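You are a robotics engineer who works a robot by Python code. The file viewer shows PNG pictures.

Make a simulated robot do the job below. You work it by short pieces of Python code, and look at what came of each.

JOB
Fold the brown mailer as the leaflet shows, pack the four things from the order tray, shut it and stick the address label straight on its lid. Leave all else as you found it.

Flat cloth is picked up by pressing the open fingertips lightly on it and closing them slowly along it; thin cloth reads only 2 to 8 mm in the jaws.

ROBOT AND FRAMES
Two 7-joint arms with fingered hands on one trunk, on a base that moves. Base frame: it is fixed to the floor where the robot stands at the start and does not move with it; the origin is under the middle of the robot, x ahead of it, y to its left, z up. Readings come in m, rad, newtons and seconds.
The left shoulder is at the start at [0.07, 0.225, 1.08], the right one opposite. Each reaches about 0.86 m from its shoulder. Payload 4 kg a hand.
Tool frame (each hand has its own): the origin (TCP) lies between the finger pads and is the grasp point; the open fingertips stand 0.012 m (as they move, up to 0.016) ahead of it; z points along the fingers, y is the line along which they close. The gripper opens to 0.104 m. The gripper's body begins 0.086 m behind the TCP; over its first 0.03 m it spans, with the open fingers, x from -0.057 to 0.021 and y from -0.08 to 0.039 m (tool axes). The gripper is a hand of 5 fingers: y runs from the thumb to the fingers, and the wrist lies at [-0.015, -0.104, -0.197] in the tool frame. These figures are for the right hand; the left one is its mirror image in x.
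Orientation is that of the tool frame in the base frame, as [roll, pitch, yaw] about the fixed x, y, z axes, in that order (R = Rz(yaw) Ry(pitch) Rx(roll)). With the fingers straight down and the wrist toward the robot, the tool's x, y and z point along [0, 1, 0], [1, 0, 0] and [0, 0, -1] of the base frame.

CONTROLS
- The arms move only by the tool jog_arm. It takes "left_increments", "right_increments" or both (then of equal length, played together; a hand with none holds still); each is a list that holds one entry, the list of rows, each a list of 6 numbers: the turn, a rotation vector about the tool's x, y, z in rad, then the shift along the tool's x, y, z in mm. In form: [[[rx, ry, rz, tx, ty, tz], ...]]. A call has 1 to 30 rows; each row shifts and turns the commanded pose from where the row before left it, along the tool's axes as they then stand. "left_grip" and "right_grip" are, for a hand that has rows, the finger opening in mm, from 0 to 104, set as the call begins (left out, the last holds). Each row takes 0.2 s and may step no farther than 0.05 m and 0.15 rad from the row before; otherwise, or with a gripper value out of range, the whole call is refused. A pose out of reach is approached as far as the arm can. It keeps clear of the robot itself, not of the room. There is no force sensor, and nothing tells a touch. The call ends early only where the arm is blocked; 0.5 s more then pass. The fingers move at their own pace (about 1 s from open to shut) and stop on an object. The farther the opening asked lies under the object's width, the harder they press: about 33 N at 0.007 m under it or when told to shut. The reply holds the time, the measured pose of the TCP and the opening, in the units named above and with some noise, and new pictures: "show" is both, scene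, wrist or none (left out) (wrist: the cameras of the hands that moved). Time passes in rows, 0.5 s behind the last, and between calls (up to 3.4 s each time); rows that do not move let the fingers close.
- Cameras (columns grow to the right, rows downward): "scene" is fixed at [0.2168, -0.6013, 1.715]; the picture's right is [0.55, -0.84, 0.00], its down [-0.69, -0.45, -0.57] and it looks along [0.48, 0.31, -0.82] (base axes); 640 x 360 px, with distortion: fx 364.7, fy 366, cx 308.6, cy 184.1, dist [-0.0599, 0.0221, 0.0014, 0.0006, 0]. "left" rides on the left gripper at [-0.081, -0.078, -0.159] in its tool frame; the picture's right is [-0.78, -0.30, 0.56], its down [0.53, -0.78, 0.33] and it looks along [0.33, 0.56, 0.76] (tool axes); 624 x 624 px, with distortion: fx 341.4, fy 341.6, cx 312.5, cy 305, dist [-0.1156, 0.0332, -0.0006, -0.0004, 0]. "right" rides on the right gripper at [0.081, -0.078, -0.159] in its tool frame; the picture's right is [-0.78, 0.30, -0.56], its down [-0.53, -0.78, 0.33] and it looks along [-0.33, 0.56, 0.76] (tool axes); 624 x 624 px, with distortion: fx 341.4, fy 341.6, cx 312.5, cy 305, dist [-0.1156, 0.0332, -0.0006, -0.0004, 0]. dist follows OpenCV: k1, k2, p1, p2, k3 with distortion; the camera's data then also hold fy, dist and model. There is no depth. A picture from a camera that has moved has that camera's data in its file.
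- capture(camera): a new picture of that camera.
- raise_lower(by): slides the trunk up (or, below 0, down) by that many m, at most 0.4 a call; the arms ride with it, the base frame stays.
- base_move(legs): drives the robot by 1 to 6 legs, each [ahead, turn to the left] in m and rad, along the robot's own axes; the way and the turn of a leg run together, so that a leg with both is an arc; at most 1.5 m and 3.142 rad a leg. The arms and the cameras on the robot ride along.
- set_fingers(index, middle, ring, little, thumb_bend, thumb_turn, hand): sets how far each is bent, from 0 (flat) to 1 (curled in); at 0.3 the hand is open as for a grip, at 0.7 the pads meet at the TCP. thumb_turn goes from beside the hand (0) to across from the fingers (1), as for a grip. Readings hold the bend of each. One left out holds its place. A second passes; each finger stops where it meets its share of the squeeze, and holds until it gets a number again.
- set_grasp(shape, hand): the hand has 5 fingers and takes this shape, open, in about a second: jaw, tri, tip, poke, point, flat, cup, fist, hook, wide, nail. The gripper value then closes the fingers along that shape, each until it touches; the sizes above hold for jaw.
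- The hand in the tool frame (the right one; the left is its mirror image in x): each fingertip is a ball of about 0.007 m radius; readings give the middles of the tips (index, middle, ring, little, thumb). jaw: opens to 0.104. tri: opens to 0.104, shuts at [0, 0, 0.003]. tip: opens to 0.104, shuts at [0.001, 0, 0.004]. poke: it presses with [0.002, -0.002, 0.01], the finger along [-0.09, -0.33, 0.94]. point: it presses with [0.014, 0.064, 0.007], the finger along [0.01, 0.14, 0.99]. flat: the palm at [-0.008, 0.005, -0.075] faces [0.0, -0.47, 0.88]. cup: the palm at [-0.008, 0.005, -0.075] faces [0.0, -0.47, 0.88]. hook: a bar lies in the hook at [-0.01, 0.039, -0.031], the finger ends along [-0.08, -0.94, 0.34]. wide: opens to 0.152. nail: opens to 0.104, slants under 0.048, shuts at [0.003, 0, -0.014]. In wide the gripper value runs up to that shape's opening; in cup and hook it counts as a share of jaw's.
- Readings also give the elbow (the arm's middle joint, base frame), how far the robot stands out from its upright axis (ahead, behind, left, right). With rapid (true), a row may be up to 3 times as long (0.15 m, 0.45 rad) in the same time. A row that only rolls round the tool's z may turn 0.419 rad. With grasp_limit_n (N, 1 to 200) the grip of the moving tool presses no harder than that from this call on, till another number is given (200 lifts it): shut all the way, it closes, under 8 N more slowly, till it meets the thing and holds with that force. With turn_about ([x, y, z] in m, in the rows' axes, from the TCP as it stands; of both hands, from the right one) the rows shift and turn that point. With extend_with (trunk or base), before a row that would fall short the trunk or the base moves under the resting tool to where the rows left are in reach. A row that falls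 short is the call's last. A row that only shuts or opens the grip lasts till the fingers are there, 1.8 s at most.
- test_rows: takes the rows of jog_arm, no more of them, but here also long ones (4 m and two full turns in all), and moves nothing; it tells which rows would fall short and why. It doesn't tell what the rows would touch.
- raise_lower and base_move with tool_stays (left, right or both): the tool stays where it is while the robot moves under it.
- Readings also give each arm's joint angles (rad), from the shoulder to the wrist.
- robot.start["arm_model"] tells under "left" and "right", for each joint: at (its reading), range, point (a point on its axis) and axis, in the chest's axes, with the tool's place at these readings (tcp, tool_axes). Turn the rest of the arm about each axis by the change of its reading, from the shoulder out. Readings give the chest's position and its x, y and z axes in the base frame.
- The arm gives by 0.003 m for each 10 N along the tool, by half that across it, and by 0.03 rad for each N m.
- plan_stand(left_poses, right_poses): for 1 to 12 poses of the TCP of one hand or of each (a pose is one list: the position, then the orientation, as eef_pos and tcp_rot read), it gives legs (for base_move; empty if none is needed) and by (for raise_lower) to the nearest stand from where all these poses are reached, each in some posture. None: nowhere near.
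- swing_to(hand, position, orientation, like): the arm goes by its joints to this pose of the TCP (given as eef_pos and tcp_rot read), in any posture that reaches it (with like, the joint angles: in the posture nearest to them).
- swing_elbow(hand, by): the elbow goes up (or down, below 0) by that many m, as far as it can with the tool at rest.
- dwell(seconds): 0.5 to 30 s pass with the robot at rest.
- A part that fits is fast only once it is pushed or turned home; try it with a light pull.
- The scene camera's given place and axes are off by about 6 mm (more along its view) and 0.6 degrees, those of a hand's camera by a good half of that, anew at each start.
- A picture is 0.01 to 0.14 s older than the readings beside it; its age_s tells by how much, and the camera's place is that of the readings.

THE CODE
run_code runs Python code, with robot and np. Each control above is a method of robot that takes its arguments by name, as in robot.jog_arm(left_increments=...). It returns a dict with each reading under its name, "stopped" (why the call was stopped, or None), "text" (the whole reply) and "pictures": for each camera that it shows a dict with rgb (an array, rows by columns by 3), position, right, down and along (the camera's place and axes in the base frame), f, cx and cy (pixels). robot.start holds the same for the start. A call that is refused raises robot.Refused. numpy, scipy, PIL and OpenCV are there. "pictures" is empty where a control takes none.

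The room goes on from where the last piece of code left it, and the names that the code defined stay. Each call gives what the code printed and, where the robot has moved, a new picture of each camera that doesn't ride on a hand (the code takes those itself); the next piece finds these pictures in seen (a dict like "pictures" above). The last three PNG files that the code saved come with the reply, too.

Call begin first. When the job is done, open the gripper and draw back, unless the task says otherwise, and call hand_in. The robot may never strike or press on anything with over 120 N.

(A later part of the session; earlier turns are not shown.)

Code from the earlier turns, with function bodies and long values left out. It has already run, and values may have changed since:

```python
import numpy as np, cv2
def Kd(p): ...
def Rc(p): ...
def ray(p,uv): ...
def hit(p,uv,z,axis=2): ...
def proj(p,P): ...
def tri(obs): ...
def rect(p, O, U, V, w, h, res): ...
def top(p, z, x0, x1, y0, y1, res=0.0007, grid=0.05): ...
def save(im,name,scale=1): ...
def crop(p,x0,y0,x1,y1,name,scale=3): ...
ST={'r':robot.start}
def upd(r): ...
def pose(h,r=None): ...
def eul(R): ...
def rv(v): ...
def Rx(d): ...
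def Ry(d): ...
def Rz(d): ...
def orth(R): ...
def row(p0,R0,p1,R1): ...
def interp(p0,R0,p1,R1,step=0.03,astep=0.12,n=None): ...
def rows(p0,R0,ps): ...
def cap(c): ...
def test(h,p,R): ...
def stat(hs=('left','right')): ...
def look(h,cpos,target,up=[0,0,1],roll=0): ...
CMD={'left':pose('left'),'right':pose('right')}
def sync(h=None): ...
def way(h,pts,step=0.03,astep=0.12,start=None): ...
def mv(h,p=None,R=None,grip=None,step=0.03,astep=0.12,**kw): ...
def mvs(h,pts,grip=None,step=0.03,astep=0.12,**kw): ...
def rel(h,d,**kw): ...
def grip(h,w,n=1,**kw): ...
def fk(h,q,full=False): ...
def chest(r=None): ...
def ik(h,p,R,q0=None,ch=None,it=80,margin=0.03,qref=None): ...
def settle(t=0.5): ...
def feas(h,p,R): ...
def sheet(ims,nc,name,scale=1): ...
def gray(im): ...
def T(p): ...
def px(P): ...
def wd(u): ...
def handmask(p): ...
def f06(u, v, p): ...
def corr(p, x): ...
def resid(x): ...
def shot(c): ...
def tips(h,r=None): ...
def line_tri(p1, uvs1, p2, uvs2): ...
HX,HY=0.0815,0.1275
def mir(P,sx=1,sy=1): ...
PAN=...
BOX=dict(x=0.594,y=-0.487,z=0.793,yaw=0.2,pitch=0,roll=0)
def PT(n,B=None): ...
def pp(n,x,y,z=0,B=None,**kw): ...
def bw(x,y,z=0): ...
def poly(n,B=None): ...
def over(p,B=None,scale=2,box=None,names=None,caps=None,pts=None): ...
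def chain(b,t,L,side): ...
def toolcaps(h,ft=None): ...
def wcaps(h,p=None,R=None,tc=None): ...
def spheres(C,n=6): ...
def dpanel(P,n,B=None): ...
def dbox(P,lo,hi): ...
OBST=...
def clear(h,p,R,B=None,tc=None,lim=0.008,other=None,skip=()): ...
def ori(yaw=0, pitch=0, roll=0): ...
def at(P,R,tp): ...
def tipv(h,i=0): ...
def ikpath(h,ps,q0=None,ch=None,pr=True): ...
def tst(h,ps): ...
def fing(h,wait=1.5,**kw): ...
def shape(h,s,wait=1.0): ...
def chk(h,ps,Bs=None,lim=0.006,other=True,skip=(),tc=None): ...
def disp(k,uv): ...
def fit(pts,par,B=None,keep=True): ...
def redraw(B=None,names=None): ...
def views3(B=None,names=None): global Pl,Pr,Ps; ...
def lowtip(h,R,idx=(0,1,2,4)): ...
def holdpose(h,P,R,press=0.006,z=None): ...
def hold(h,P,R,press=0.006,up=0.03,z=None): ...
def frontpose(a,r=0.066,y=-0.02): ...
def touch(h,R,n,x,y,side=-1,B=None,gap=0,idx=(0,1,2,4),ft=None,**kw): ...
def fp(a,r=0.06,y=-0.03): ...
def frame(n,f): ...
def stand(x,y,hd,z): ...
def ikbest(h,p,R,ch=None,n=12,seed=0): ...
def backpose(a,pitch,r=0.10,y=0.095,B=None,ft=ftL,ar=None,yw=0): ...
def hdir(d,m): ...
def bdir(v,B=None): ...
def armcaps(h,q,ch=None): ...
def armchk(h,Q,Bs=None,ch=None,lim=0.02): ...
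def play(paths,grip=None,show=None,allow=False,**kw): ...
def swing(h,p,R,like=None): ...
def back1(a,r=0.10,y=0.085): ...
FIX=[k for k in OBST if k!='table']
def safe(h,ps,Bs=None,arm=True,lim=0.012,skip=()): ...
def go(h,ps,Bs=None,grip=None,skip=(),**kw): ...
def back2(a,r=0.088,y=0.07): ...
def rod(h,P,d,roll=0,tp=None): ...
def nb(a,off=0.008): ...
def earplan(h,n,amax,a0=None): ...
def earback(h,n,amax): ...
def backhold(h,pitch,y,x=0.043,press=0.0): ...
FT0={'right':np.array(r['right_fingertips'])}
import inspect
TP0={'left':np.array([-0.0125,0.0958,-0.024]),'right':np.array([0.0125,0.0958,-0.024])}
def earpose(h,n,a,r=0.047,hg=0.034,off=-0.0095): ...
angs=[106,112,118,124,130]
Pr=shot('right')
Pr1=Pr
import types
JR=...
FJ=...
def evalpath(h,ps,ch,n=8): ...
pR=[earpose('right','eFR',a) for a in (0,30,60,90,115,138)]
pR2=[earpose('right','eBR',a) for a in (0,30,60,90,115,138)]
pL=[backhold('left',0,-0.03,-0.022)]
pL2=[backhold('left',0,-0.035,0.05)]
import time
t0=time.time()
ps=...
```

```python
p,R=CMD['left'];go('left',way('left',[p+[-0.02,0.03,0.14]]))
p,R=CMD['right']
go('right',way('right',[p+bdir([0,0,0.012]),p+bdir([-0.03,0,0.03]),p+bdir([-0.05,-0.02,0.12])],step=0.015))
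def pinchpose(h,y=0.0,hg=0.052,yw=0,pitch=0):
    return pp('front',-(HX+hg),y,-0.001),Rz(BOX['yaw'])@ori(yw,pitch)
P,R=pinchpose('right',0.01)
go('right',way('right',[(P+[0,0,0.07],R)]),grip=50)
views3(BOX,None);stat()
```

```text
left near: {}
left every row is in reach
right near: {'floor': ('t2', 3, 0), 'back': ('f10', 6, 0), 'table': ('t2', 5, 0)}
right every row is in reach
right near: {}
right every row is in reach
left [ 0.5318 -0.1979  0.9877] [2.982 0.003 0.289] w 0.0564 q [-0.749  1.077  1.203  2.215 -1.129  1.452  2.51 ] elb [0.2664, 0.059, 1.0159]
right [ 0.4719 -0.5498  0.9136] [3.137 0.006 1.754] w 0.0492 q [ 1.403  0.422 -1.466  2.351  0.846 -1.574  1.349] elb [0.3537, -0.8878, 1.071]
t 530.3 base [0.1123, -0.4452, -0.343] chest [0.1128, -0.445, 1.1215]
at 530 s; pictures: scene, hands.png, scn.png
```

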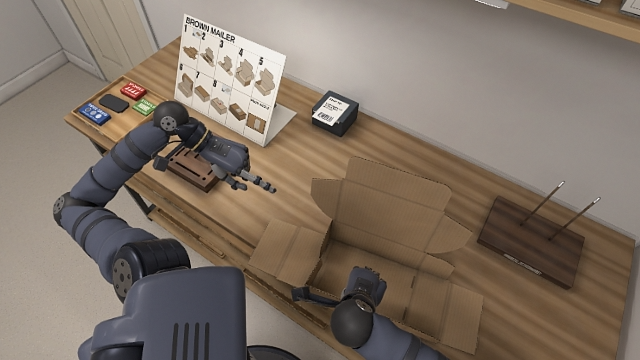

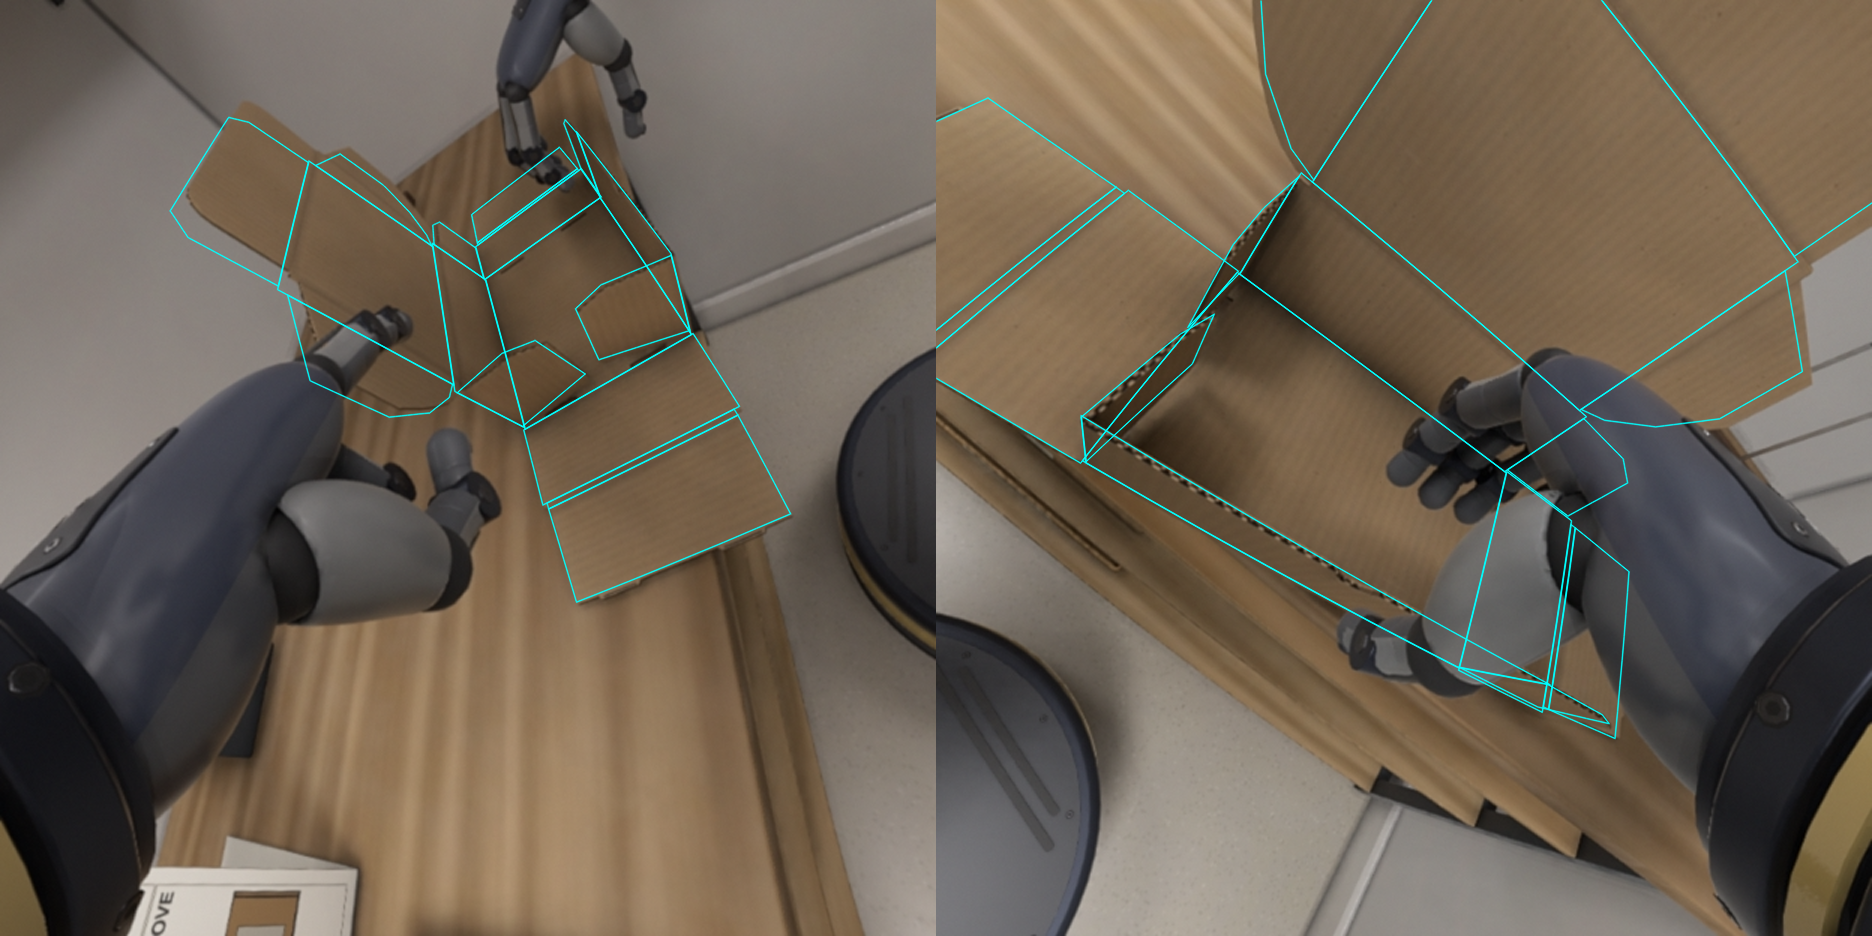

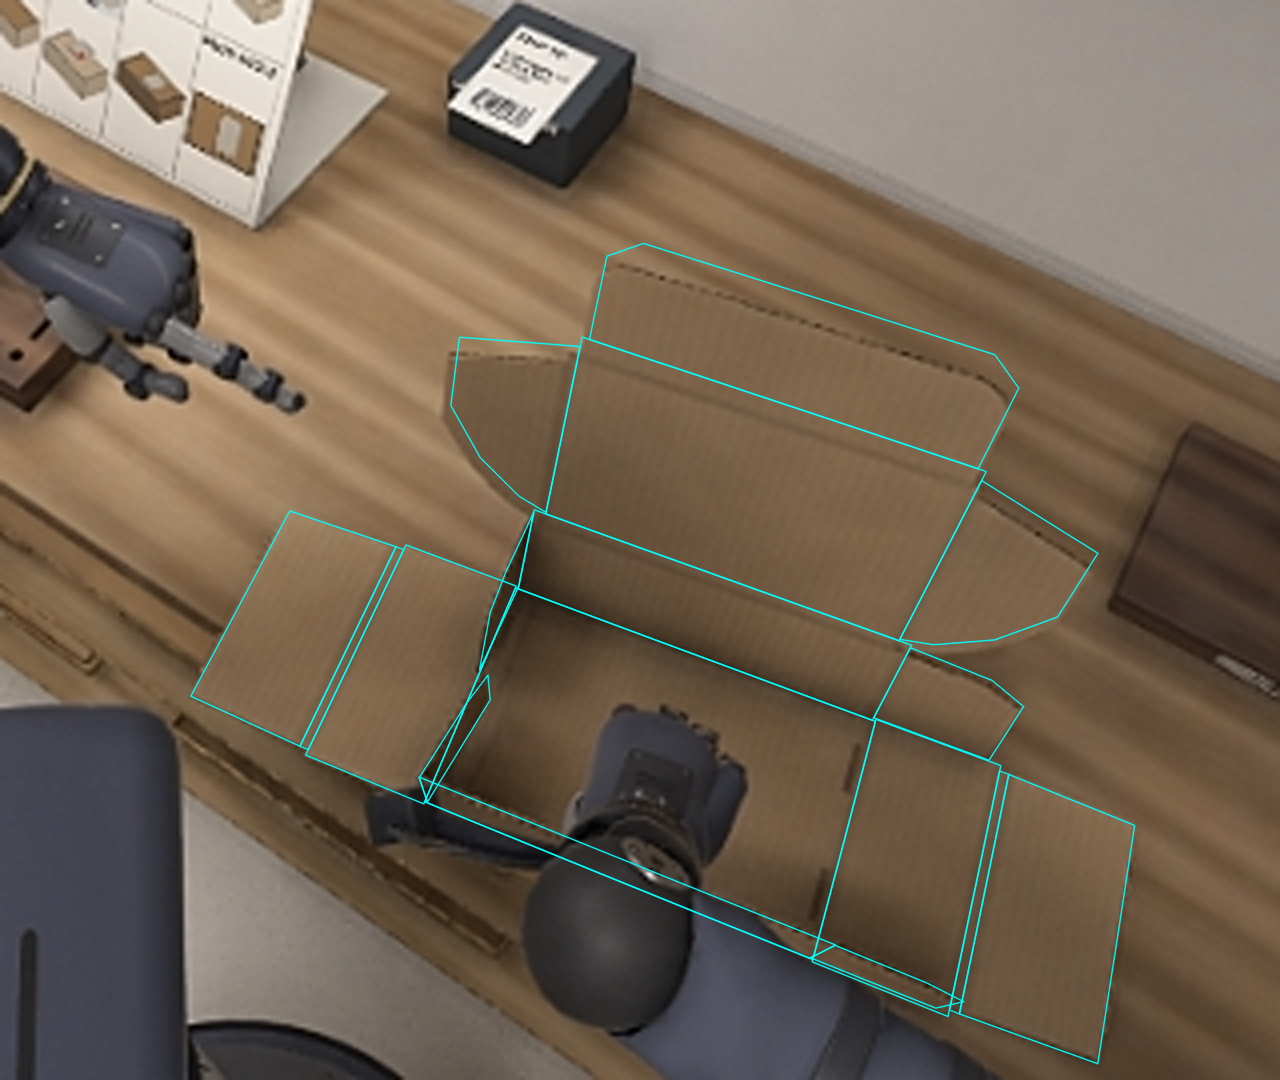

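```python
BOX['back']=82
def carry(h,x,y,yaw,py=0.01,lift=0.004,lim=18,w=40):
    P,R=pinchpose(h,py);B0=dict(BOX)
    B1=dict(BOX,x=x,y=y,yaw=yaw)
    n=int(max(np.hypot(x-B0['x'],y-B0['y'])/0.012,abs(yaw-B0['yaw'])/3))+1
    ps=[]
    for k in range(1,n+1):
        u=k/n;B=dict(B0,**{c:B0[c]+(B1[c]-B0[c])*u for c in('x','y','yaw')})
        ps.append((pp('front',-(HX+0.052),py,-0.001,B)+[0,0,lift],Rz(B['yaw'])@ori(0,0)))
    ps=[(P+[0,0,lift],R)]+ps+[(ps[-1][0]-[0,0,lift],ps[-1][1])]
    pre=way(h,[(P,R)],step=0.015)
    assert tst(h,pre+ps)
    play({h:pre},grip={h:w})
    grip(h,0,grasp_limit_n=lim);settle(1.0);print('w',ST['r'][h+'_gripper_width'])
    play({h:ps});BOX.update(x=x,y=y,yaw=yaw)
    grip(h,w);settle(0.5)
    rel(h,[0,0,0.07],step=0.015)
carry('right',0.566,-0.425,-8)
views3(BOX,None)
```

```text
right every row is in reach
w 0.0005
at 542 s; pictures: scene, hands.png, scn.png
```

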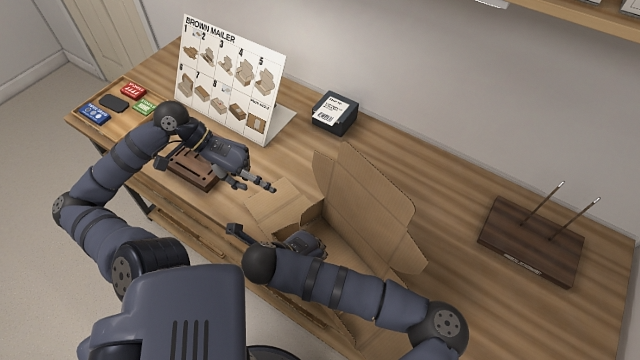

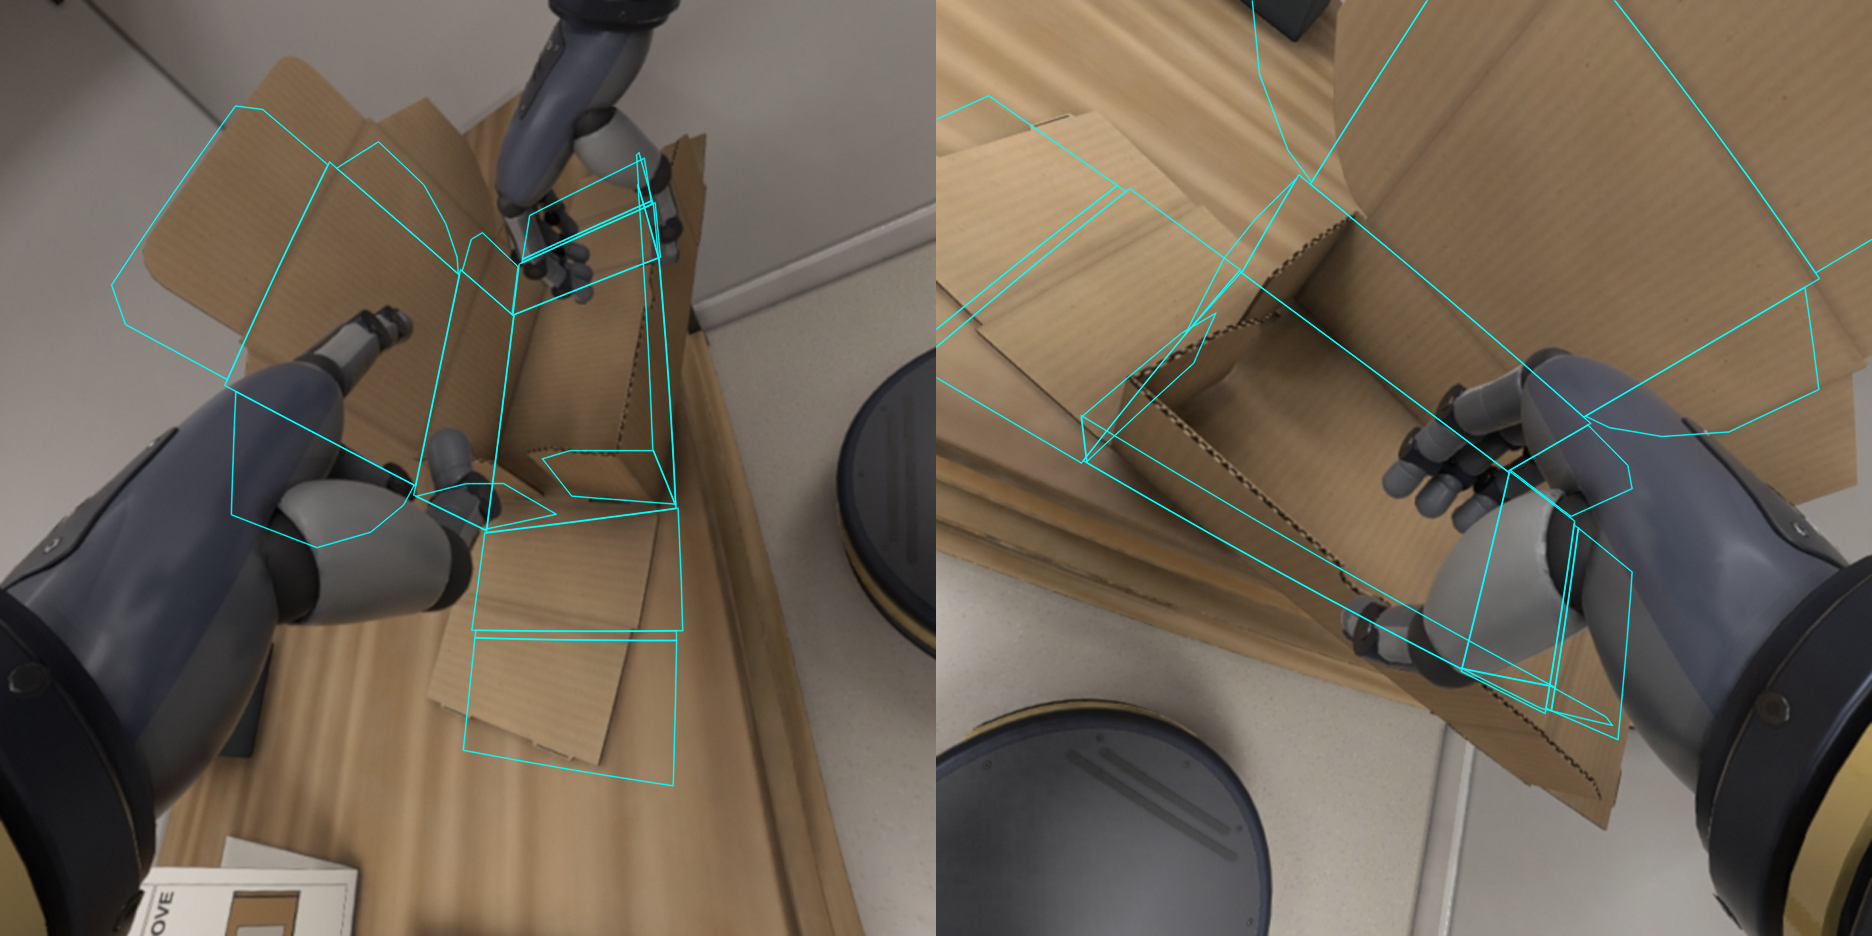

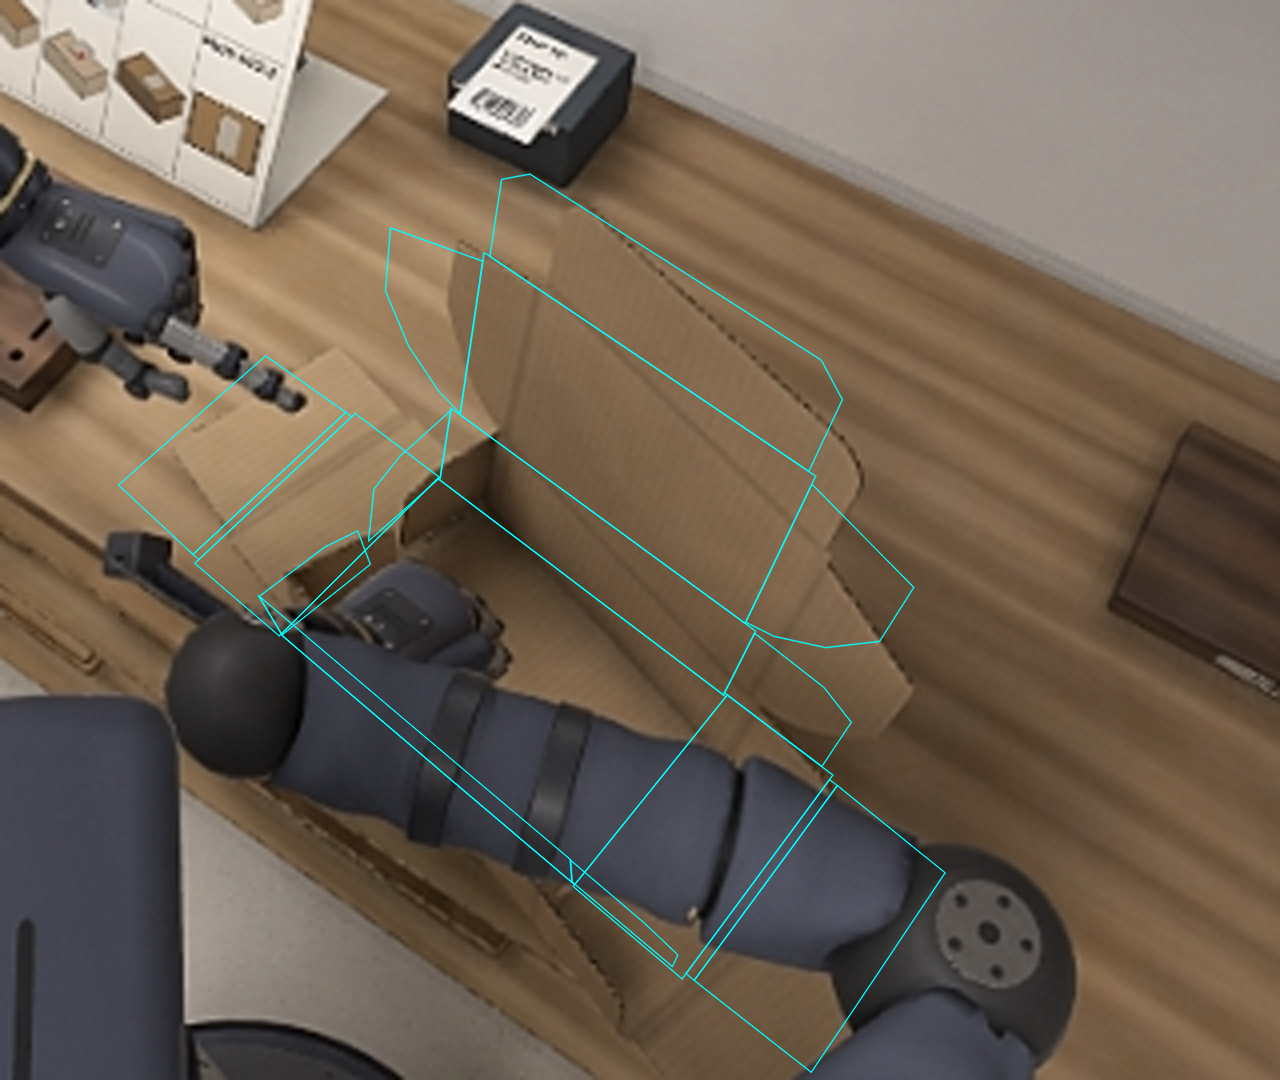

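```python
fit([('h',(600,765),'iL',(-0.079,0.299)),('h',(428,695),'iL',(0.079,0.299)),('h',(1095,112),'iL',(0.079,0.299)),('h',(978,328),'sL',(-0.0815,0.211)),('h',(1132,378),'front',(-0.1645,0.1255)),('h',(1357,212),'back',(0.1645,0.1255)),('h',(1605,828),'iR',(-0.079,-0.299)),('s',(340,347),'iL',(0.079,0.299)),('s',(175,450),'iL',(-0.079,0.299)),('s',(460,241),'wL',(0.291,0.191)),('s',(913,688),'wR',(0.291,-0.191))],['x','y','yaw','front','back','lid'],BOX,True)
redraw(BOX);print(BOX);print([bw(x,y) for x in(-HX,HX) for y in(-HY,HY)])
```

```text
{'x': 0.5541, 'y': -0.4412, 'yaw': -18.3, 'front': 88.1, 'back': 82.8, 'lid': 1.4} res [4.4 2.7 1.6 1.  2.  3.  1.7 0.6 1.9 0.7 1.8]
{'x': 0.5541, 'y': -0.4412, 'z': 0.793, 'yaw': -18.3, 'pitch': 0, 'roll': 0, 'front': 88.1, 'back': 82.8, 'lid': 1.4, 'wL': 0, 'eFL': 99.9, 'eBL': 90}
[array([ 0.4367, -0.5367,  0.793 ]), array([ 0.5168, -0.2946,  0.793 ]), array([ 0.5914, -0.5878,  0.793 ]), array([ 0.6715, -0.3457,  0.793 ])]
at 542 s; pictures: hands.png, scn.png
```

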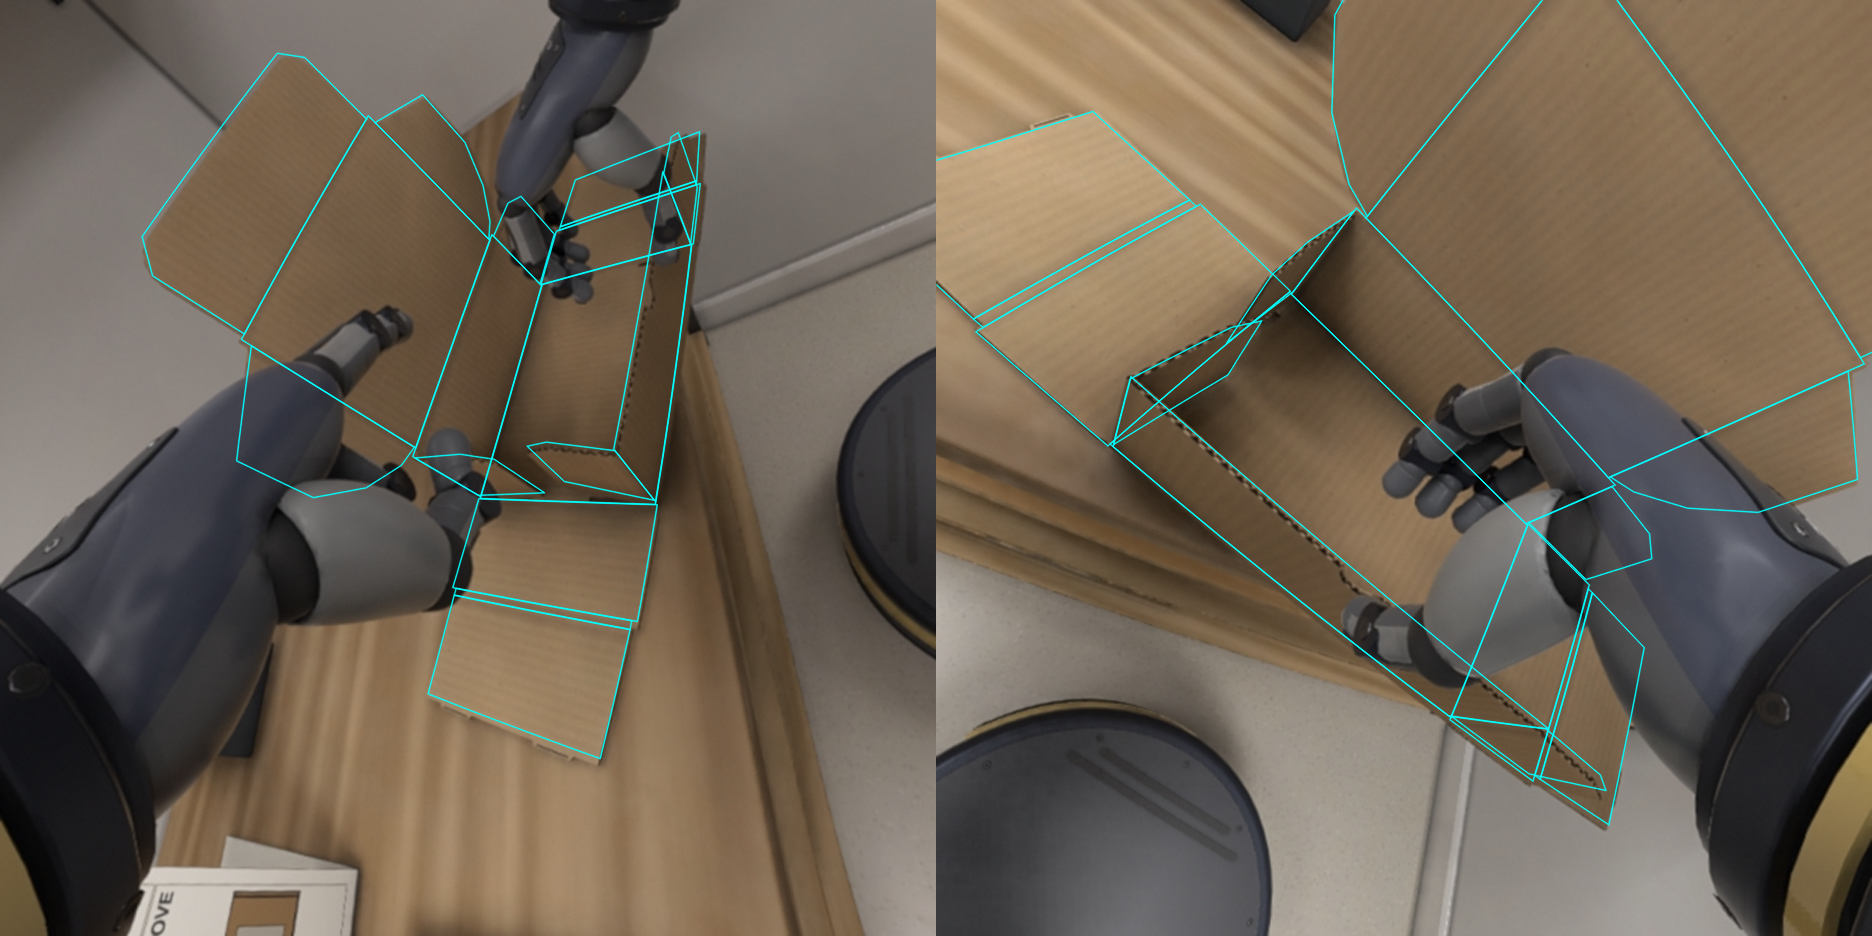

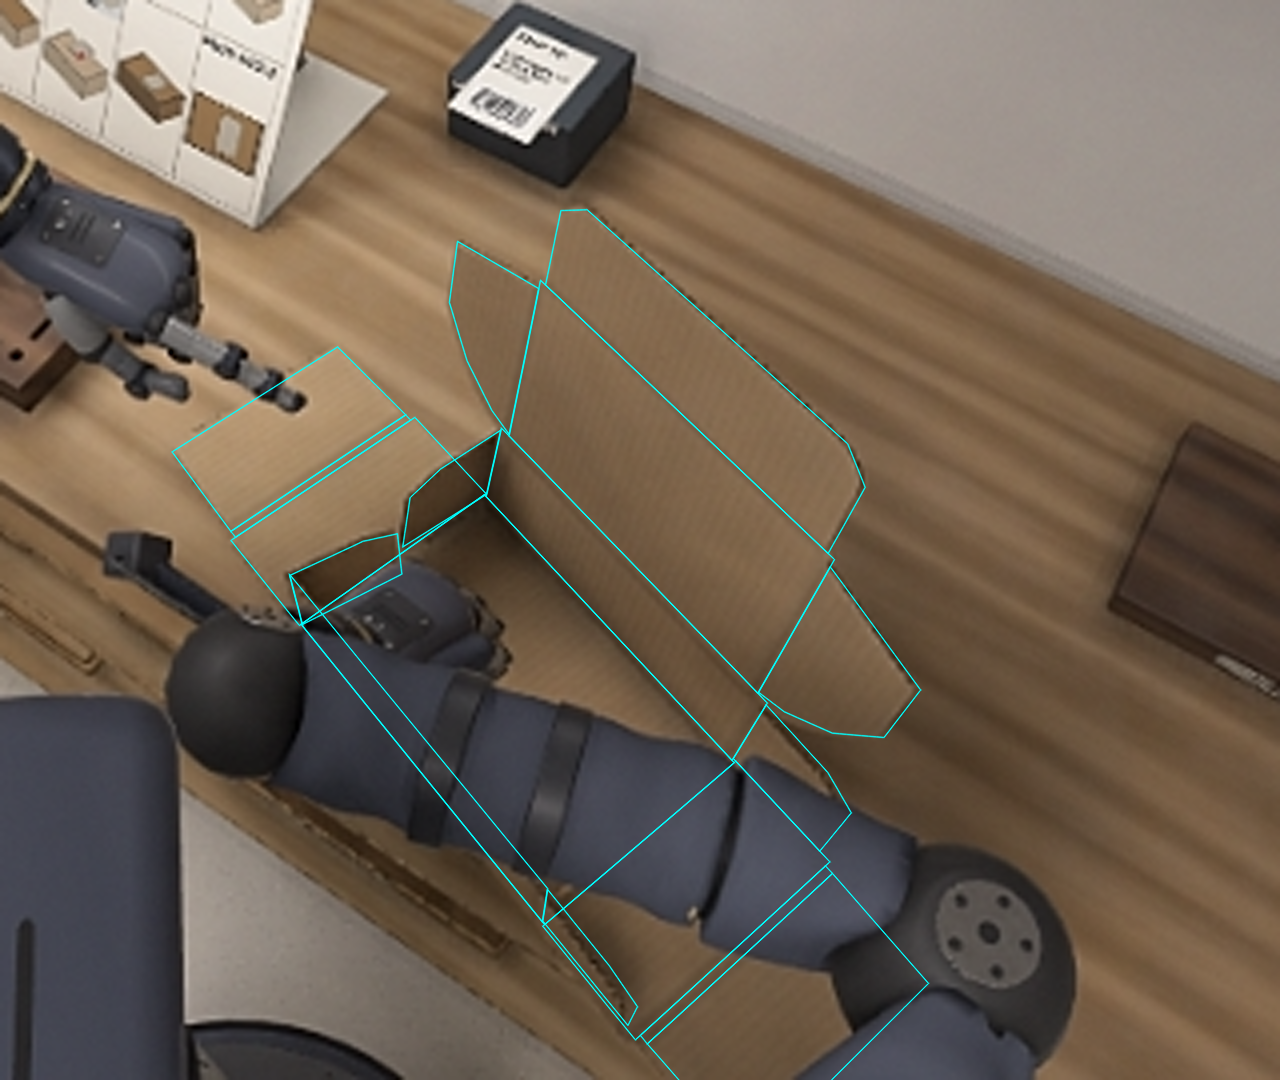

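```python
BOX['eFL']=103
pR=[earpose('right','eFR',a) for a in (0,30,60,90,115,138)]
pR2=[earpose('right','eBR',a) for a in (0,30,60,90,115,138)]
pL=[backhold('left',0,-0.03,-0.022)];pL2=[backhold('left',0,-0.035,0.05)]
for st in [(0.112,-0.445,-19.6),(0.112,-0.445,-5),(0.112,-0.445,8),(0.08,-0.47,8)]:
    ch=stand(*st,1.12);print(st)
    for h,ps in (('right',pR),('right',pR2),('left',pL),('left',pL2)): print('  ',h,evalpath(h,ps,ch,5))
    q,e,pts=ik('left',*pL[0],np.array([1.258,0.194,-1.63,1.79,0.6,-1.24,1.22]),ch);print('   L reg',q.round(2),e)
```

```text
(0.112, -0.445, -19.6)
   right None
   right (0.11, np.float64(0.39), np.float64(0.59), array([ 1.49,  0.38, -2.04,  0.92, -0.42,  1.24,  1.26]), array([ 1.85,  0.53, -2.46,  1.96, -0.49, -0.06,  2.06]))
   left (0.07, np.float64(0.26), np.float64(0.26), array([ 1.53,  0.69, -2.06,  2.44, -2.61,  1.5 , -1.18]), array([ 1.53,  0.69, -2.06,  2.44, -2.61,  1.5 , -1.18]))
   left (0.29, np.float64(0.32), np.float64(0.32), array([ 1.6 ,  0.67, -2.04,  2.22, -2.51,  1.31, -1.31]), array([ 1.6 ,  0.67, -2.04,  2.22, -2.51,  1.31, -1.31]))
   L reg [ 1.14  0.77 -1.66  2.44  0.44 -1.64  1.69] 2.68637733023398e-05
(0.112, -0.445, -5)
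   right None
   right (0.04, np.float64(0.34), np.float64(0.54), array([ 1.48,  0.85, -1.97,  1.27, -0.54,  1.11,  1.35]), array([ 1.88,  0.95, -2.53,  2.16,  0.21, -0.17,  1.22]))
   left (0.26, np.float64(0.31), np.float64(0.31), array([ 1.59,  0.39, -2.04,  2.26, -2.52,  1.35, -1.26]), array([ 1.59,  0.39, -2.04,  2.26, -2.52,  1.35, -1.26]))
   left (0.45, np.float64(0.38), np.float64(0.38), array([ 1.64,  0.34, -2.03,  2.01, -2.42,  1.17, -1.39]), array([ 1.64,  0.34, -2.03,  2.01, -2.42,  1.17, -1.39]))
   L reg [ 1.19  0.5  -1.65  2.26  0.5  -1.56  1.54] 2.7492020488005722e-05
(0.112, -0.445, 8)
   right None
   right (0.05, np.float64(0.3), np.float64(0.5), array([ 0.93,  1.24, -1.24,  1.47, -0.85,  1.18,  1.51]), array([-0.34,  1.13, -0.04,  2.3 , -2.01,  0.74,  2.96]))
   left (0.19, np.float64(0.36), np.float64(0.36), array([ 1.06,  0.26, -1.52,  2.09, -2.67,  1.55, -1.87]), array([ 1.06,  0.26, -1.52,  2.09, -2.67,  1.55, -1.87]))
   left (0.27, np.float64(0.42), np.float64(0.42), array([ 1.12,  0.17, -1.5 ,  1.82, -2.59,  1.41, -1.97]), array([ 1.12,  0.17, -1.5 ,  1.82, -2.59,  1.41, -1.97]))
   L reg [ 1.22  0.26 -1.66  2.09  0.55 -1.47  1.41] 0.0001691360854778447
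(0.08, -0.47, 8)
   right None
   right (0.05, np.float64(0.32), np.float64(0.52), array([ 0.92,  1.12, -1.14,  1.38, -0.94,  1.23,  1.58]), array([-0.08,  0.97, -0.19,  2.22, -2.06,  0.91,  2.95]))
   left (0.37, np.float64(0.37), np.float64(0.37), array([ 1.81,  0.14, -2.19,  2.04, -2.41,  0.98, -1.28]), array([ 1.81,  0.14, -2.19,  2.04, -2.41,  0.98, -1.28]))
   left (0.32, np.float64(0.44), np.float64(0.44), array([ 1.16,  0.22, -1.49,  1.77, -2.54,  1.32, -2.03]), array([ 1.16,  0.22, -1.49,  1.77, -2.54,  1.32, -2.03]))
   L reg [ 1.24  0.34 -1.64  2.04  0.59 -1.37  1.33] 3.300133842463988e-05
at 542 s; pictures: none, as the robot has not moved
```

```python
def armfree(h,Q,ch,B=None):
    w=1
    for q in Q:
        P,r,nm=spheres(armcaps(h,q,ch),8)
        w=min(w,min((dbox(P,*b)-r).min() for b in OBST.values()),min((dpanel(P,n,B)-r).min() for n in PAN))
    return w
def evalq(h,ps,ch,q0):
    q,e,_=ik(h,*ps[0],np.array(q0,float),ch)
    if e>2e-3: return None
    e,m,Q=ikpath(h,ps,q0=q,ch=ch,pr=False)
    if np.max(e)>2e-3: return None
    d=[np.linalg.norm(fk(h,x,True)[2][5]-fk(h,x,True)[2][1]) for x in Q]
    return float(np.min(m)),float(min(d)),float(max(d)),float(armfree(h,Q,ch)),Q
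QROD=[1.2,1.2,-1.6,1.9,-1.1,0.8,1.9];QREG=[1.24,0.34,-1.64,2.0,0.59,-1.37,1.33]
res=[]
for x in (-0.02,0.04,0.1):
  for y in (-0.36,-0.44,-0.52):
    for hd in (-15,0,15):
      for z in (1.12,1.22):
        ch=stand(x,y,hd,z);o=[evalq('right',pR,ch,QROD)]
        if o[0] is None: continue
        o+=[evalq('right',pR2,ch,QROD),evalq('left',pL,ch,QREG),evalq('left',pL2,ch,QREG)]
        if any(v is None for v in o): continue
        res.append((round(min(v[0] for v in o),2),round(min(v[1] for v in o),2),round(max(v[2] for v in o),2),round(min(v[3] for v in o),3),(x,y,hd,z)))
for r in sorted(res,reverse=True)[:12]:print(r)
```

```text
(0.23, 0.3, 0.59, 0.086, (0.04, -0.44, 15, 1.22))
(0.19, 0.33, 0.64, 0.086, (-0.02, -0.44, 15, 1.22))
(0.11, 0.27, 0.59, 0.086, (0.04, -0.36, 15, 1.12))
(0.08, 0.27, 0.64, 0.086, (0.04, -0.44, -15, 1.12))
(0.05, 0.32, 0.62, 0.086, (0.04, -0.44, 0, 1.22))
(0.04, 0.31, 0.61, 0.086, (-0.02, -0.52, 15, 1.22))
(0.04, 0.25, 0.57, 0.086, (0.1, -0.36, 0, 1.12))
(0.03, 0.31, 0.62, 0.086, (0.1, -0.44, -15, 1.22))
(0.03, 0.3, 0.6, 0.086, (0.1, -0.52, -15, 1.22))
(0.03, 0.3, 0.6, 0.086, (0.04, -0.52, 0, 1.22))
(0.03, 0.29, 0.57, 0.086, (0.1, -0.44, 0, 1.22))
(0.03, 0.29, 0.54, 0.086, (0.1, -0.44, 15, 1.22))
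at 542 s; pictures: none, as the robot has not moved
```

```python
DXF=[0.35,0.1,-0.1];DXB=[-0.45,-0.35,-0.05,0.15]
def earpose(h,n,a,r=0.047,hg=0.034,off=-0.0095):
    s=1 if n[2]=='L' else -1;f=-1 if n[1]=='F' else 1
    dx=np.interp(a,[0,90,140],DXF) if f<0 else np.interp(a,[0,45,90,140],DXB)
    return rod(h,pp(n,f*(HX+hg),s*(0.1255+r),off,**{n:a}),[dx,-s,-0.58],tp=TP0[h])
pR=[earpose('right','eFR',a) for a in (0,30,60,90,115,138)]
pR2=[earpose('right','eBR',a) for a in (0,30,60,90,115,138)]
res=[]
for x in (0.0,0.05,0.1):
  for y in (-0.34,-0.40,-0.46):
    for hd in (-10,5,20):
      for z in (1.06,1.14):
        ch=stand(x,y,hd,z);o=[evalq('right',pR,ch,QROD)]
        if o[0] is None: continue
        o+=[evalq('right',pR2,ch,QROD),evalq('left',pL,ch,QREG),evalq('left',pL2,ch,QREG)]
        if any(v is None for v in o): continue
        res.append((round(min(v[0] for v in o),2),[round(v[0],2) for v in o],round(min(v[1] for v in o),2),round(max(v[2] for v in o),2),round(min(v[3] for v in o),3),(x,y,hd,z)))
for r in sorted(res,reverse=True)[:10]:print(r)
```

```text
(0.28, [0.29, 0.48, 0.39, 0.28], 0.32, 0.61, 0.086, (0.05, -0.34, 5, 1.14))
(0.27, [0.27, 0.47, 0.41, 0.57], 0.32, 0.61, 0.086, (0.1, -0.34, -10, 1.14))
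(0.27, [0.27, 0.46, 0.56, 0.41], 0.31, 0.63, 0.086, (0.0, -0.4, 5, 1.14))
(0.24, [0.27, 0.24, 0.38, 0.24], 0.31, 0.64, 0.084, (0.0, -0.34, 5, 1.06))
(0.24, [0.25, 0.24, 0.41, 0.56], 0.31, 0.64, 0.082, (0.05, -0.34, -10, 1.06))
(0.22, [0.22, 0.61, 0.39, 0.31], 0.3, 0.57, 0.086, (0.1, -0.34, 5, 1.14))
(0.17, [0.17, 0.42, 0.48, 0.7], 0.31, 0.63, 0.086, (0.05, -0.4, -10, 1.14))
(0.16, [0.16, 0.64, 0.58, 0.46], 0.28, 0.59, 0.086, (0.05, -0.4, 5, 1.14))
(0.16, [0.16, 0.43, 0.39, 0.29], 0.28, 0.6, 0.083, (0.05, -0.34, 5, 1.06))
(0.14, [0.14, 0.45, 0.56, 0.43], 0.28, 0.61, 0.084, (0.0, -0.4, 5, 1.06))
at 542 s; pictures: none, as the robot has not moved
```

```python
def basep(): return np.array(ST['r']['robot x, y, heading'],float)
def sweep(legs,lim=0.03):
    b0=basep();C=[]
    for h in('left','right'):
        C+=armcaps(h,np.array(ST['r'][h+'_joint angles']))+wcaps(h,*pose(h))
    P,r,nm=spheres(C,8);L=(P-[b0[0],b0[1],0])@Rz(np.degrees(b0[2]))
    b=b0.copy();worst={}
    for d,t in legs:
        n=int(max(abs(d)/0.02,abs(t)/0.05))+1
        for k in range(n):
            b[2]+=t/n/2;b[0]+=d/n*np.cos(b[2]);b[1]+=d/n*np.sin(b[2]);b[2]+=t/n/2
            W=L@Rz(np.degrees(b[2])).T+[b[0],b[1],0]
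            ds={n_:(dbox(W,*o)-r).min() for n_,o in OBST.items()};ds.update({n_:(dpanel(W,n_,BOX)-r).min() for n_ in PAN})
            ds['base']=0.478-b[0]-0.27
            for k_,v in ds.items():
                if v<lim: worst[k_]=min(worst.get(k_,1),round(float(v),3))
    return worst
def wrap(a): return (a+np.pi)%(2*np.pi)-np.pi
def legsto(x,y,hd):
    b=basep();d=np.hypot(x-b[0],y-b[1]);a=np.arctan2(y-b[1],x-b[0]);hd=np.radians(hd)
    if d<0.012: return [[0.0,float(wrap(hd-b[2]))]]
    o=[[[0.0,float(wrap(aa-b[2]))],[float(s*d),0.0],[0.0,float(wrap(hd-aa))]] for s,aa in((1,a),(-1,a+np.pi))]
    return min(o,key=lambda l:abs(l[0][1])+abs(l[2][1]))
def drive(legs):
    w=sweep(legs);print(np.round(legs,3).tolist(),w)
    if w: raise RuntimeError('sweep')
    r=upd(robot.base_move(legs=legs));print(r['stopped']);settle();sync();print(basep())
def lift(by,**kw):
    r=upd(robot.raise_lower(by=float(by),**kw));settle();sync();print('chest',chest()[0].round(3),r['stopped'])
lift(0.26)
drive(legsto(0.05,-0.36,5));stat()
```

```text
chest [ 0.114 -0.444  1.379] None
[[0.0, -0.596], [-0.105, 0.0], [0.0, 1.026]] {}
None
[ 0.0515 -0.3627  0.104 ]
left [0.3268 0.0429 1.2482] [2.986 0.006 0.723] w 0.0564 q [-0.764  1.087  1.216  2.213 -1.122  1.449  2.513] elb [-0.0219, 0.1648, 1.2785]
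right [ 0.3635 -0.1641  1.1736] [3.14  0.005 1.868] w 0.0397 q [ 1.524 -0.199 -1.573  1.972  0.922 -1.834  1.883] elb [0.4523, -0.4587, 1.3644]
t 552.5 base [0.0515, -0.3627, 0.104] chest [0.0511, -0.357, 1.3804]
at 553 s; pictures: scene
```

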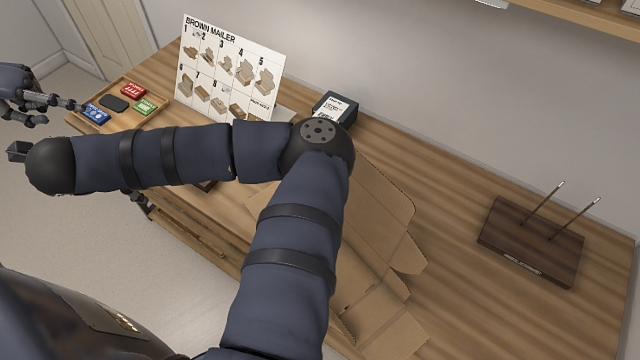

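```python
def rodshape(h): fing(h,wait=2.0,index=0,middle=1,ring=1,little=1,thumb_bend=0.9,thumb_turn=0.85)
def swingq(h,p,R,q0):
    q,e,_=ik(h,p,R,np.array(q0,float));print('ik',q.round(2),round(e,4));assert e<2e-3
    swing(h,p,R,like=q)
p,R=earpose('right','eFR',0,off=-0.03)
swingq('right',p+bdir([-0.01,-0.04,0.06])+[0,0,0.24],R,QROD)
rodshape('right')
shape('left','jaw');grip('left',6,grasp_limit_n=200)
P,R=backhold('left',0,-0.03,-0.018)
swingq('left',P+[0,0,0.13+0.24],R,QREG)
lift(-0.24)
views3(BOX,None);stat();print(ST['r']['right_fingertips'],ST['r']['left_fingertips'])
```

```text
ik [ 1.19  2.18 -1.89  2.36 -0.83  0.47  1.71] 0.0001
right swung, err [-0.0008 -0.0016  0.0015] [ 1.225  2.18  -1.92   2.361 -0.866  0.471  1.744]
ik [ 1.42  0.02 -1.46  1.77  0.82 -1.53  1.29] 0.0
left swung, err [-0.001  -0.0006  0.0001] [ 1.415  0.021 -1.464  1.775  0.819 -1.522  1.29 ]
chest [ 0.05  -0.359  1.147] None
left [ 0.5163 -0.4632  0.9347] [-3.139  0.004  1.25 ] w 0.0066 q [ 1.426  0.023 -1.48   1.777  0.827 -1.51   1.3  ] elb [0.4232, -0.1081, 1.1016]
right [ 0.3255 -0.6836  0.846 ] [ 2.962 -0.002  2.484] w 0.0588 q [ 1.229  2.176 -1.927  2.36  -0.867  0.468  1.742] elb [0.0051, -0.8713, 1.1988]
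t 576.3 base [0.0516, -0.3627, 0.104] chest [0.0504, -0.3587, 1.1471]
[[0.0127, 0.0988, -0.0274], [-0.0099, -0.007, -0.0565], [-0.0256, -0.0094, -0.0633], [-0.0354, -0.0089, -0.067], [0.0176, 0.0253, -0.0199]] [[-0.0071, 0.01, 0.0035], [0.0113, 0.0098, 0.0032], [0.0268, 0.0109, 0.0007], [0.0432, 0.0133, -0.0122], [0.0007, -0.0115, 0.0036]]
at 576 s; pictures: scene, hands.png, scn.png
```

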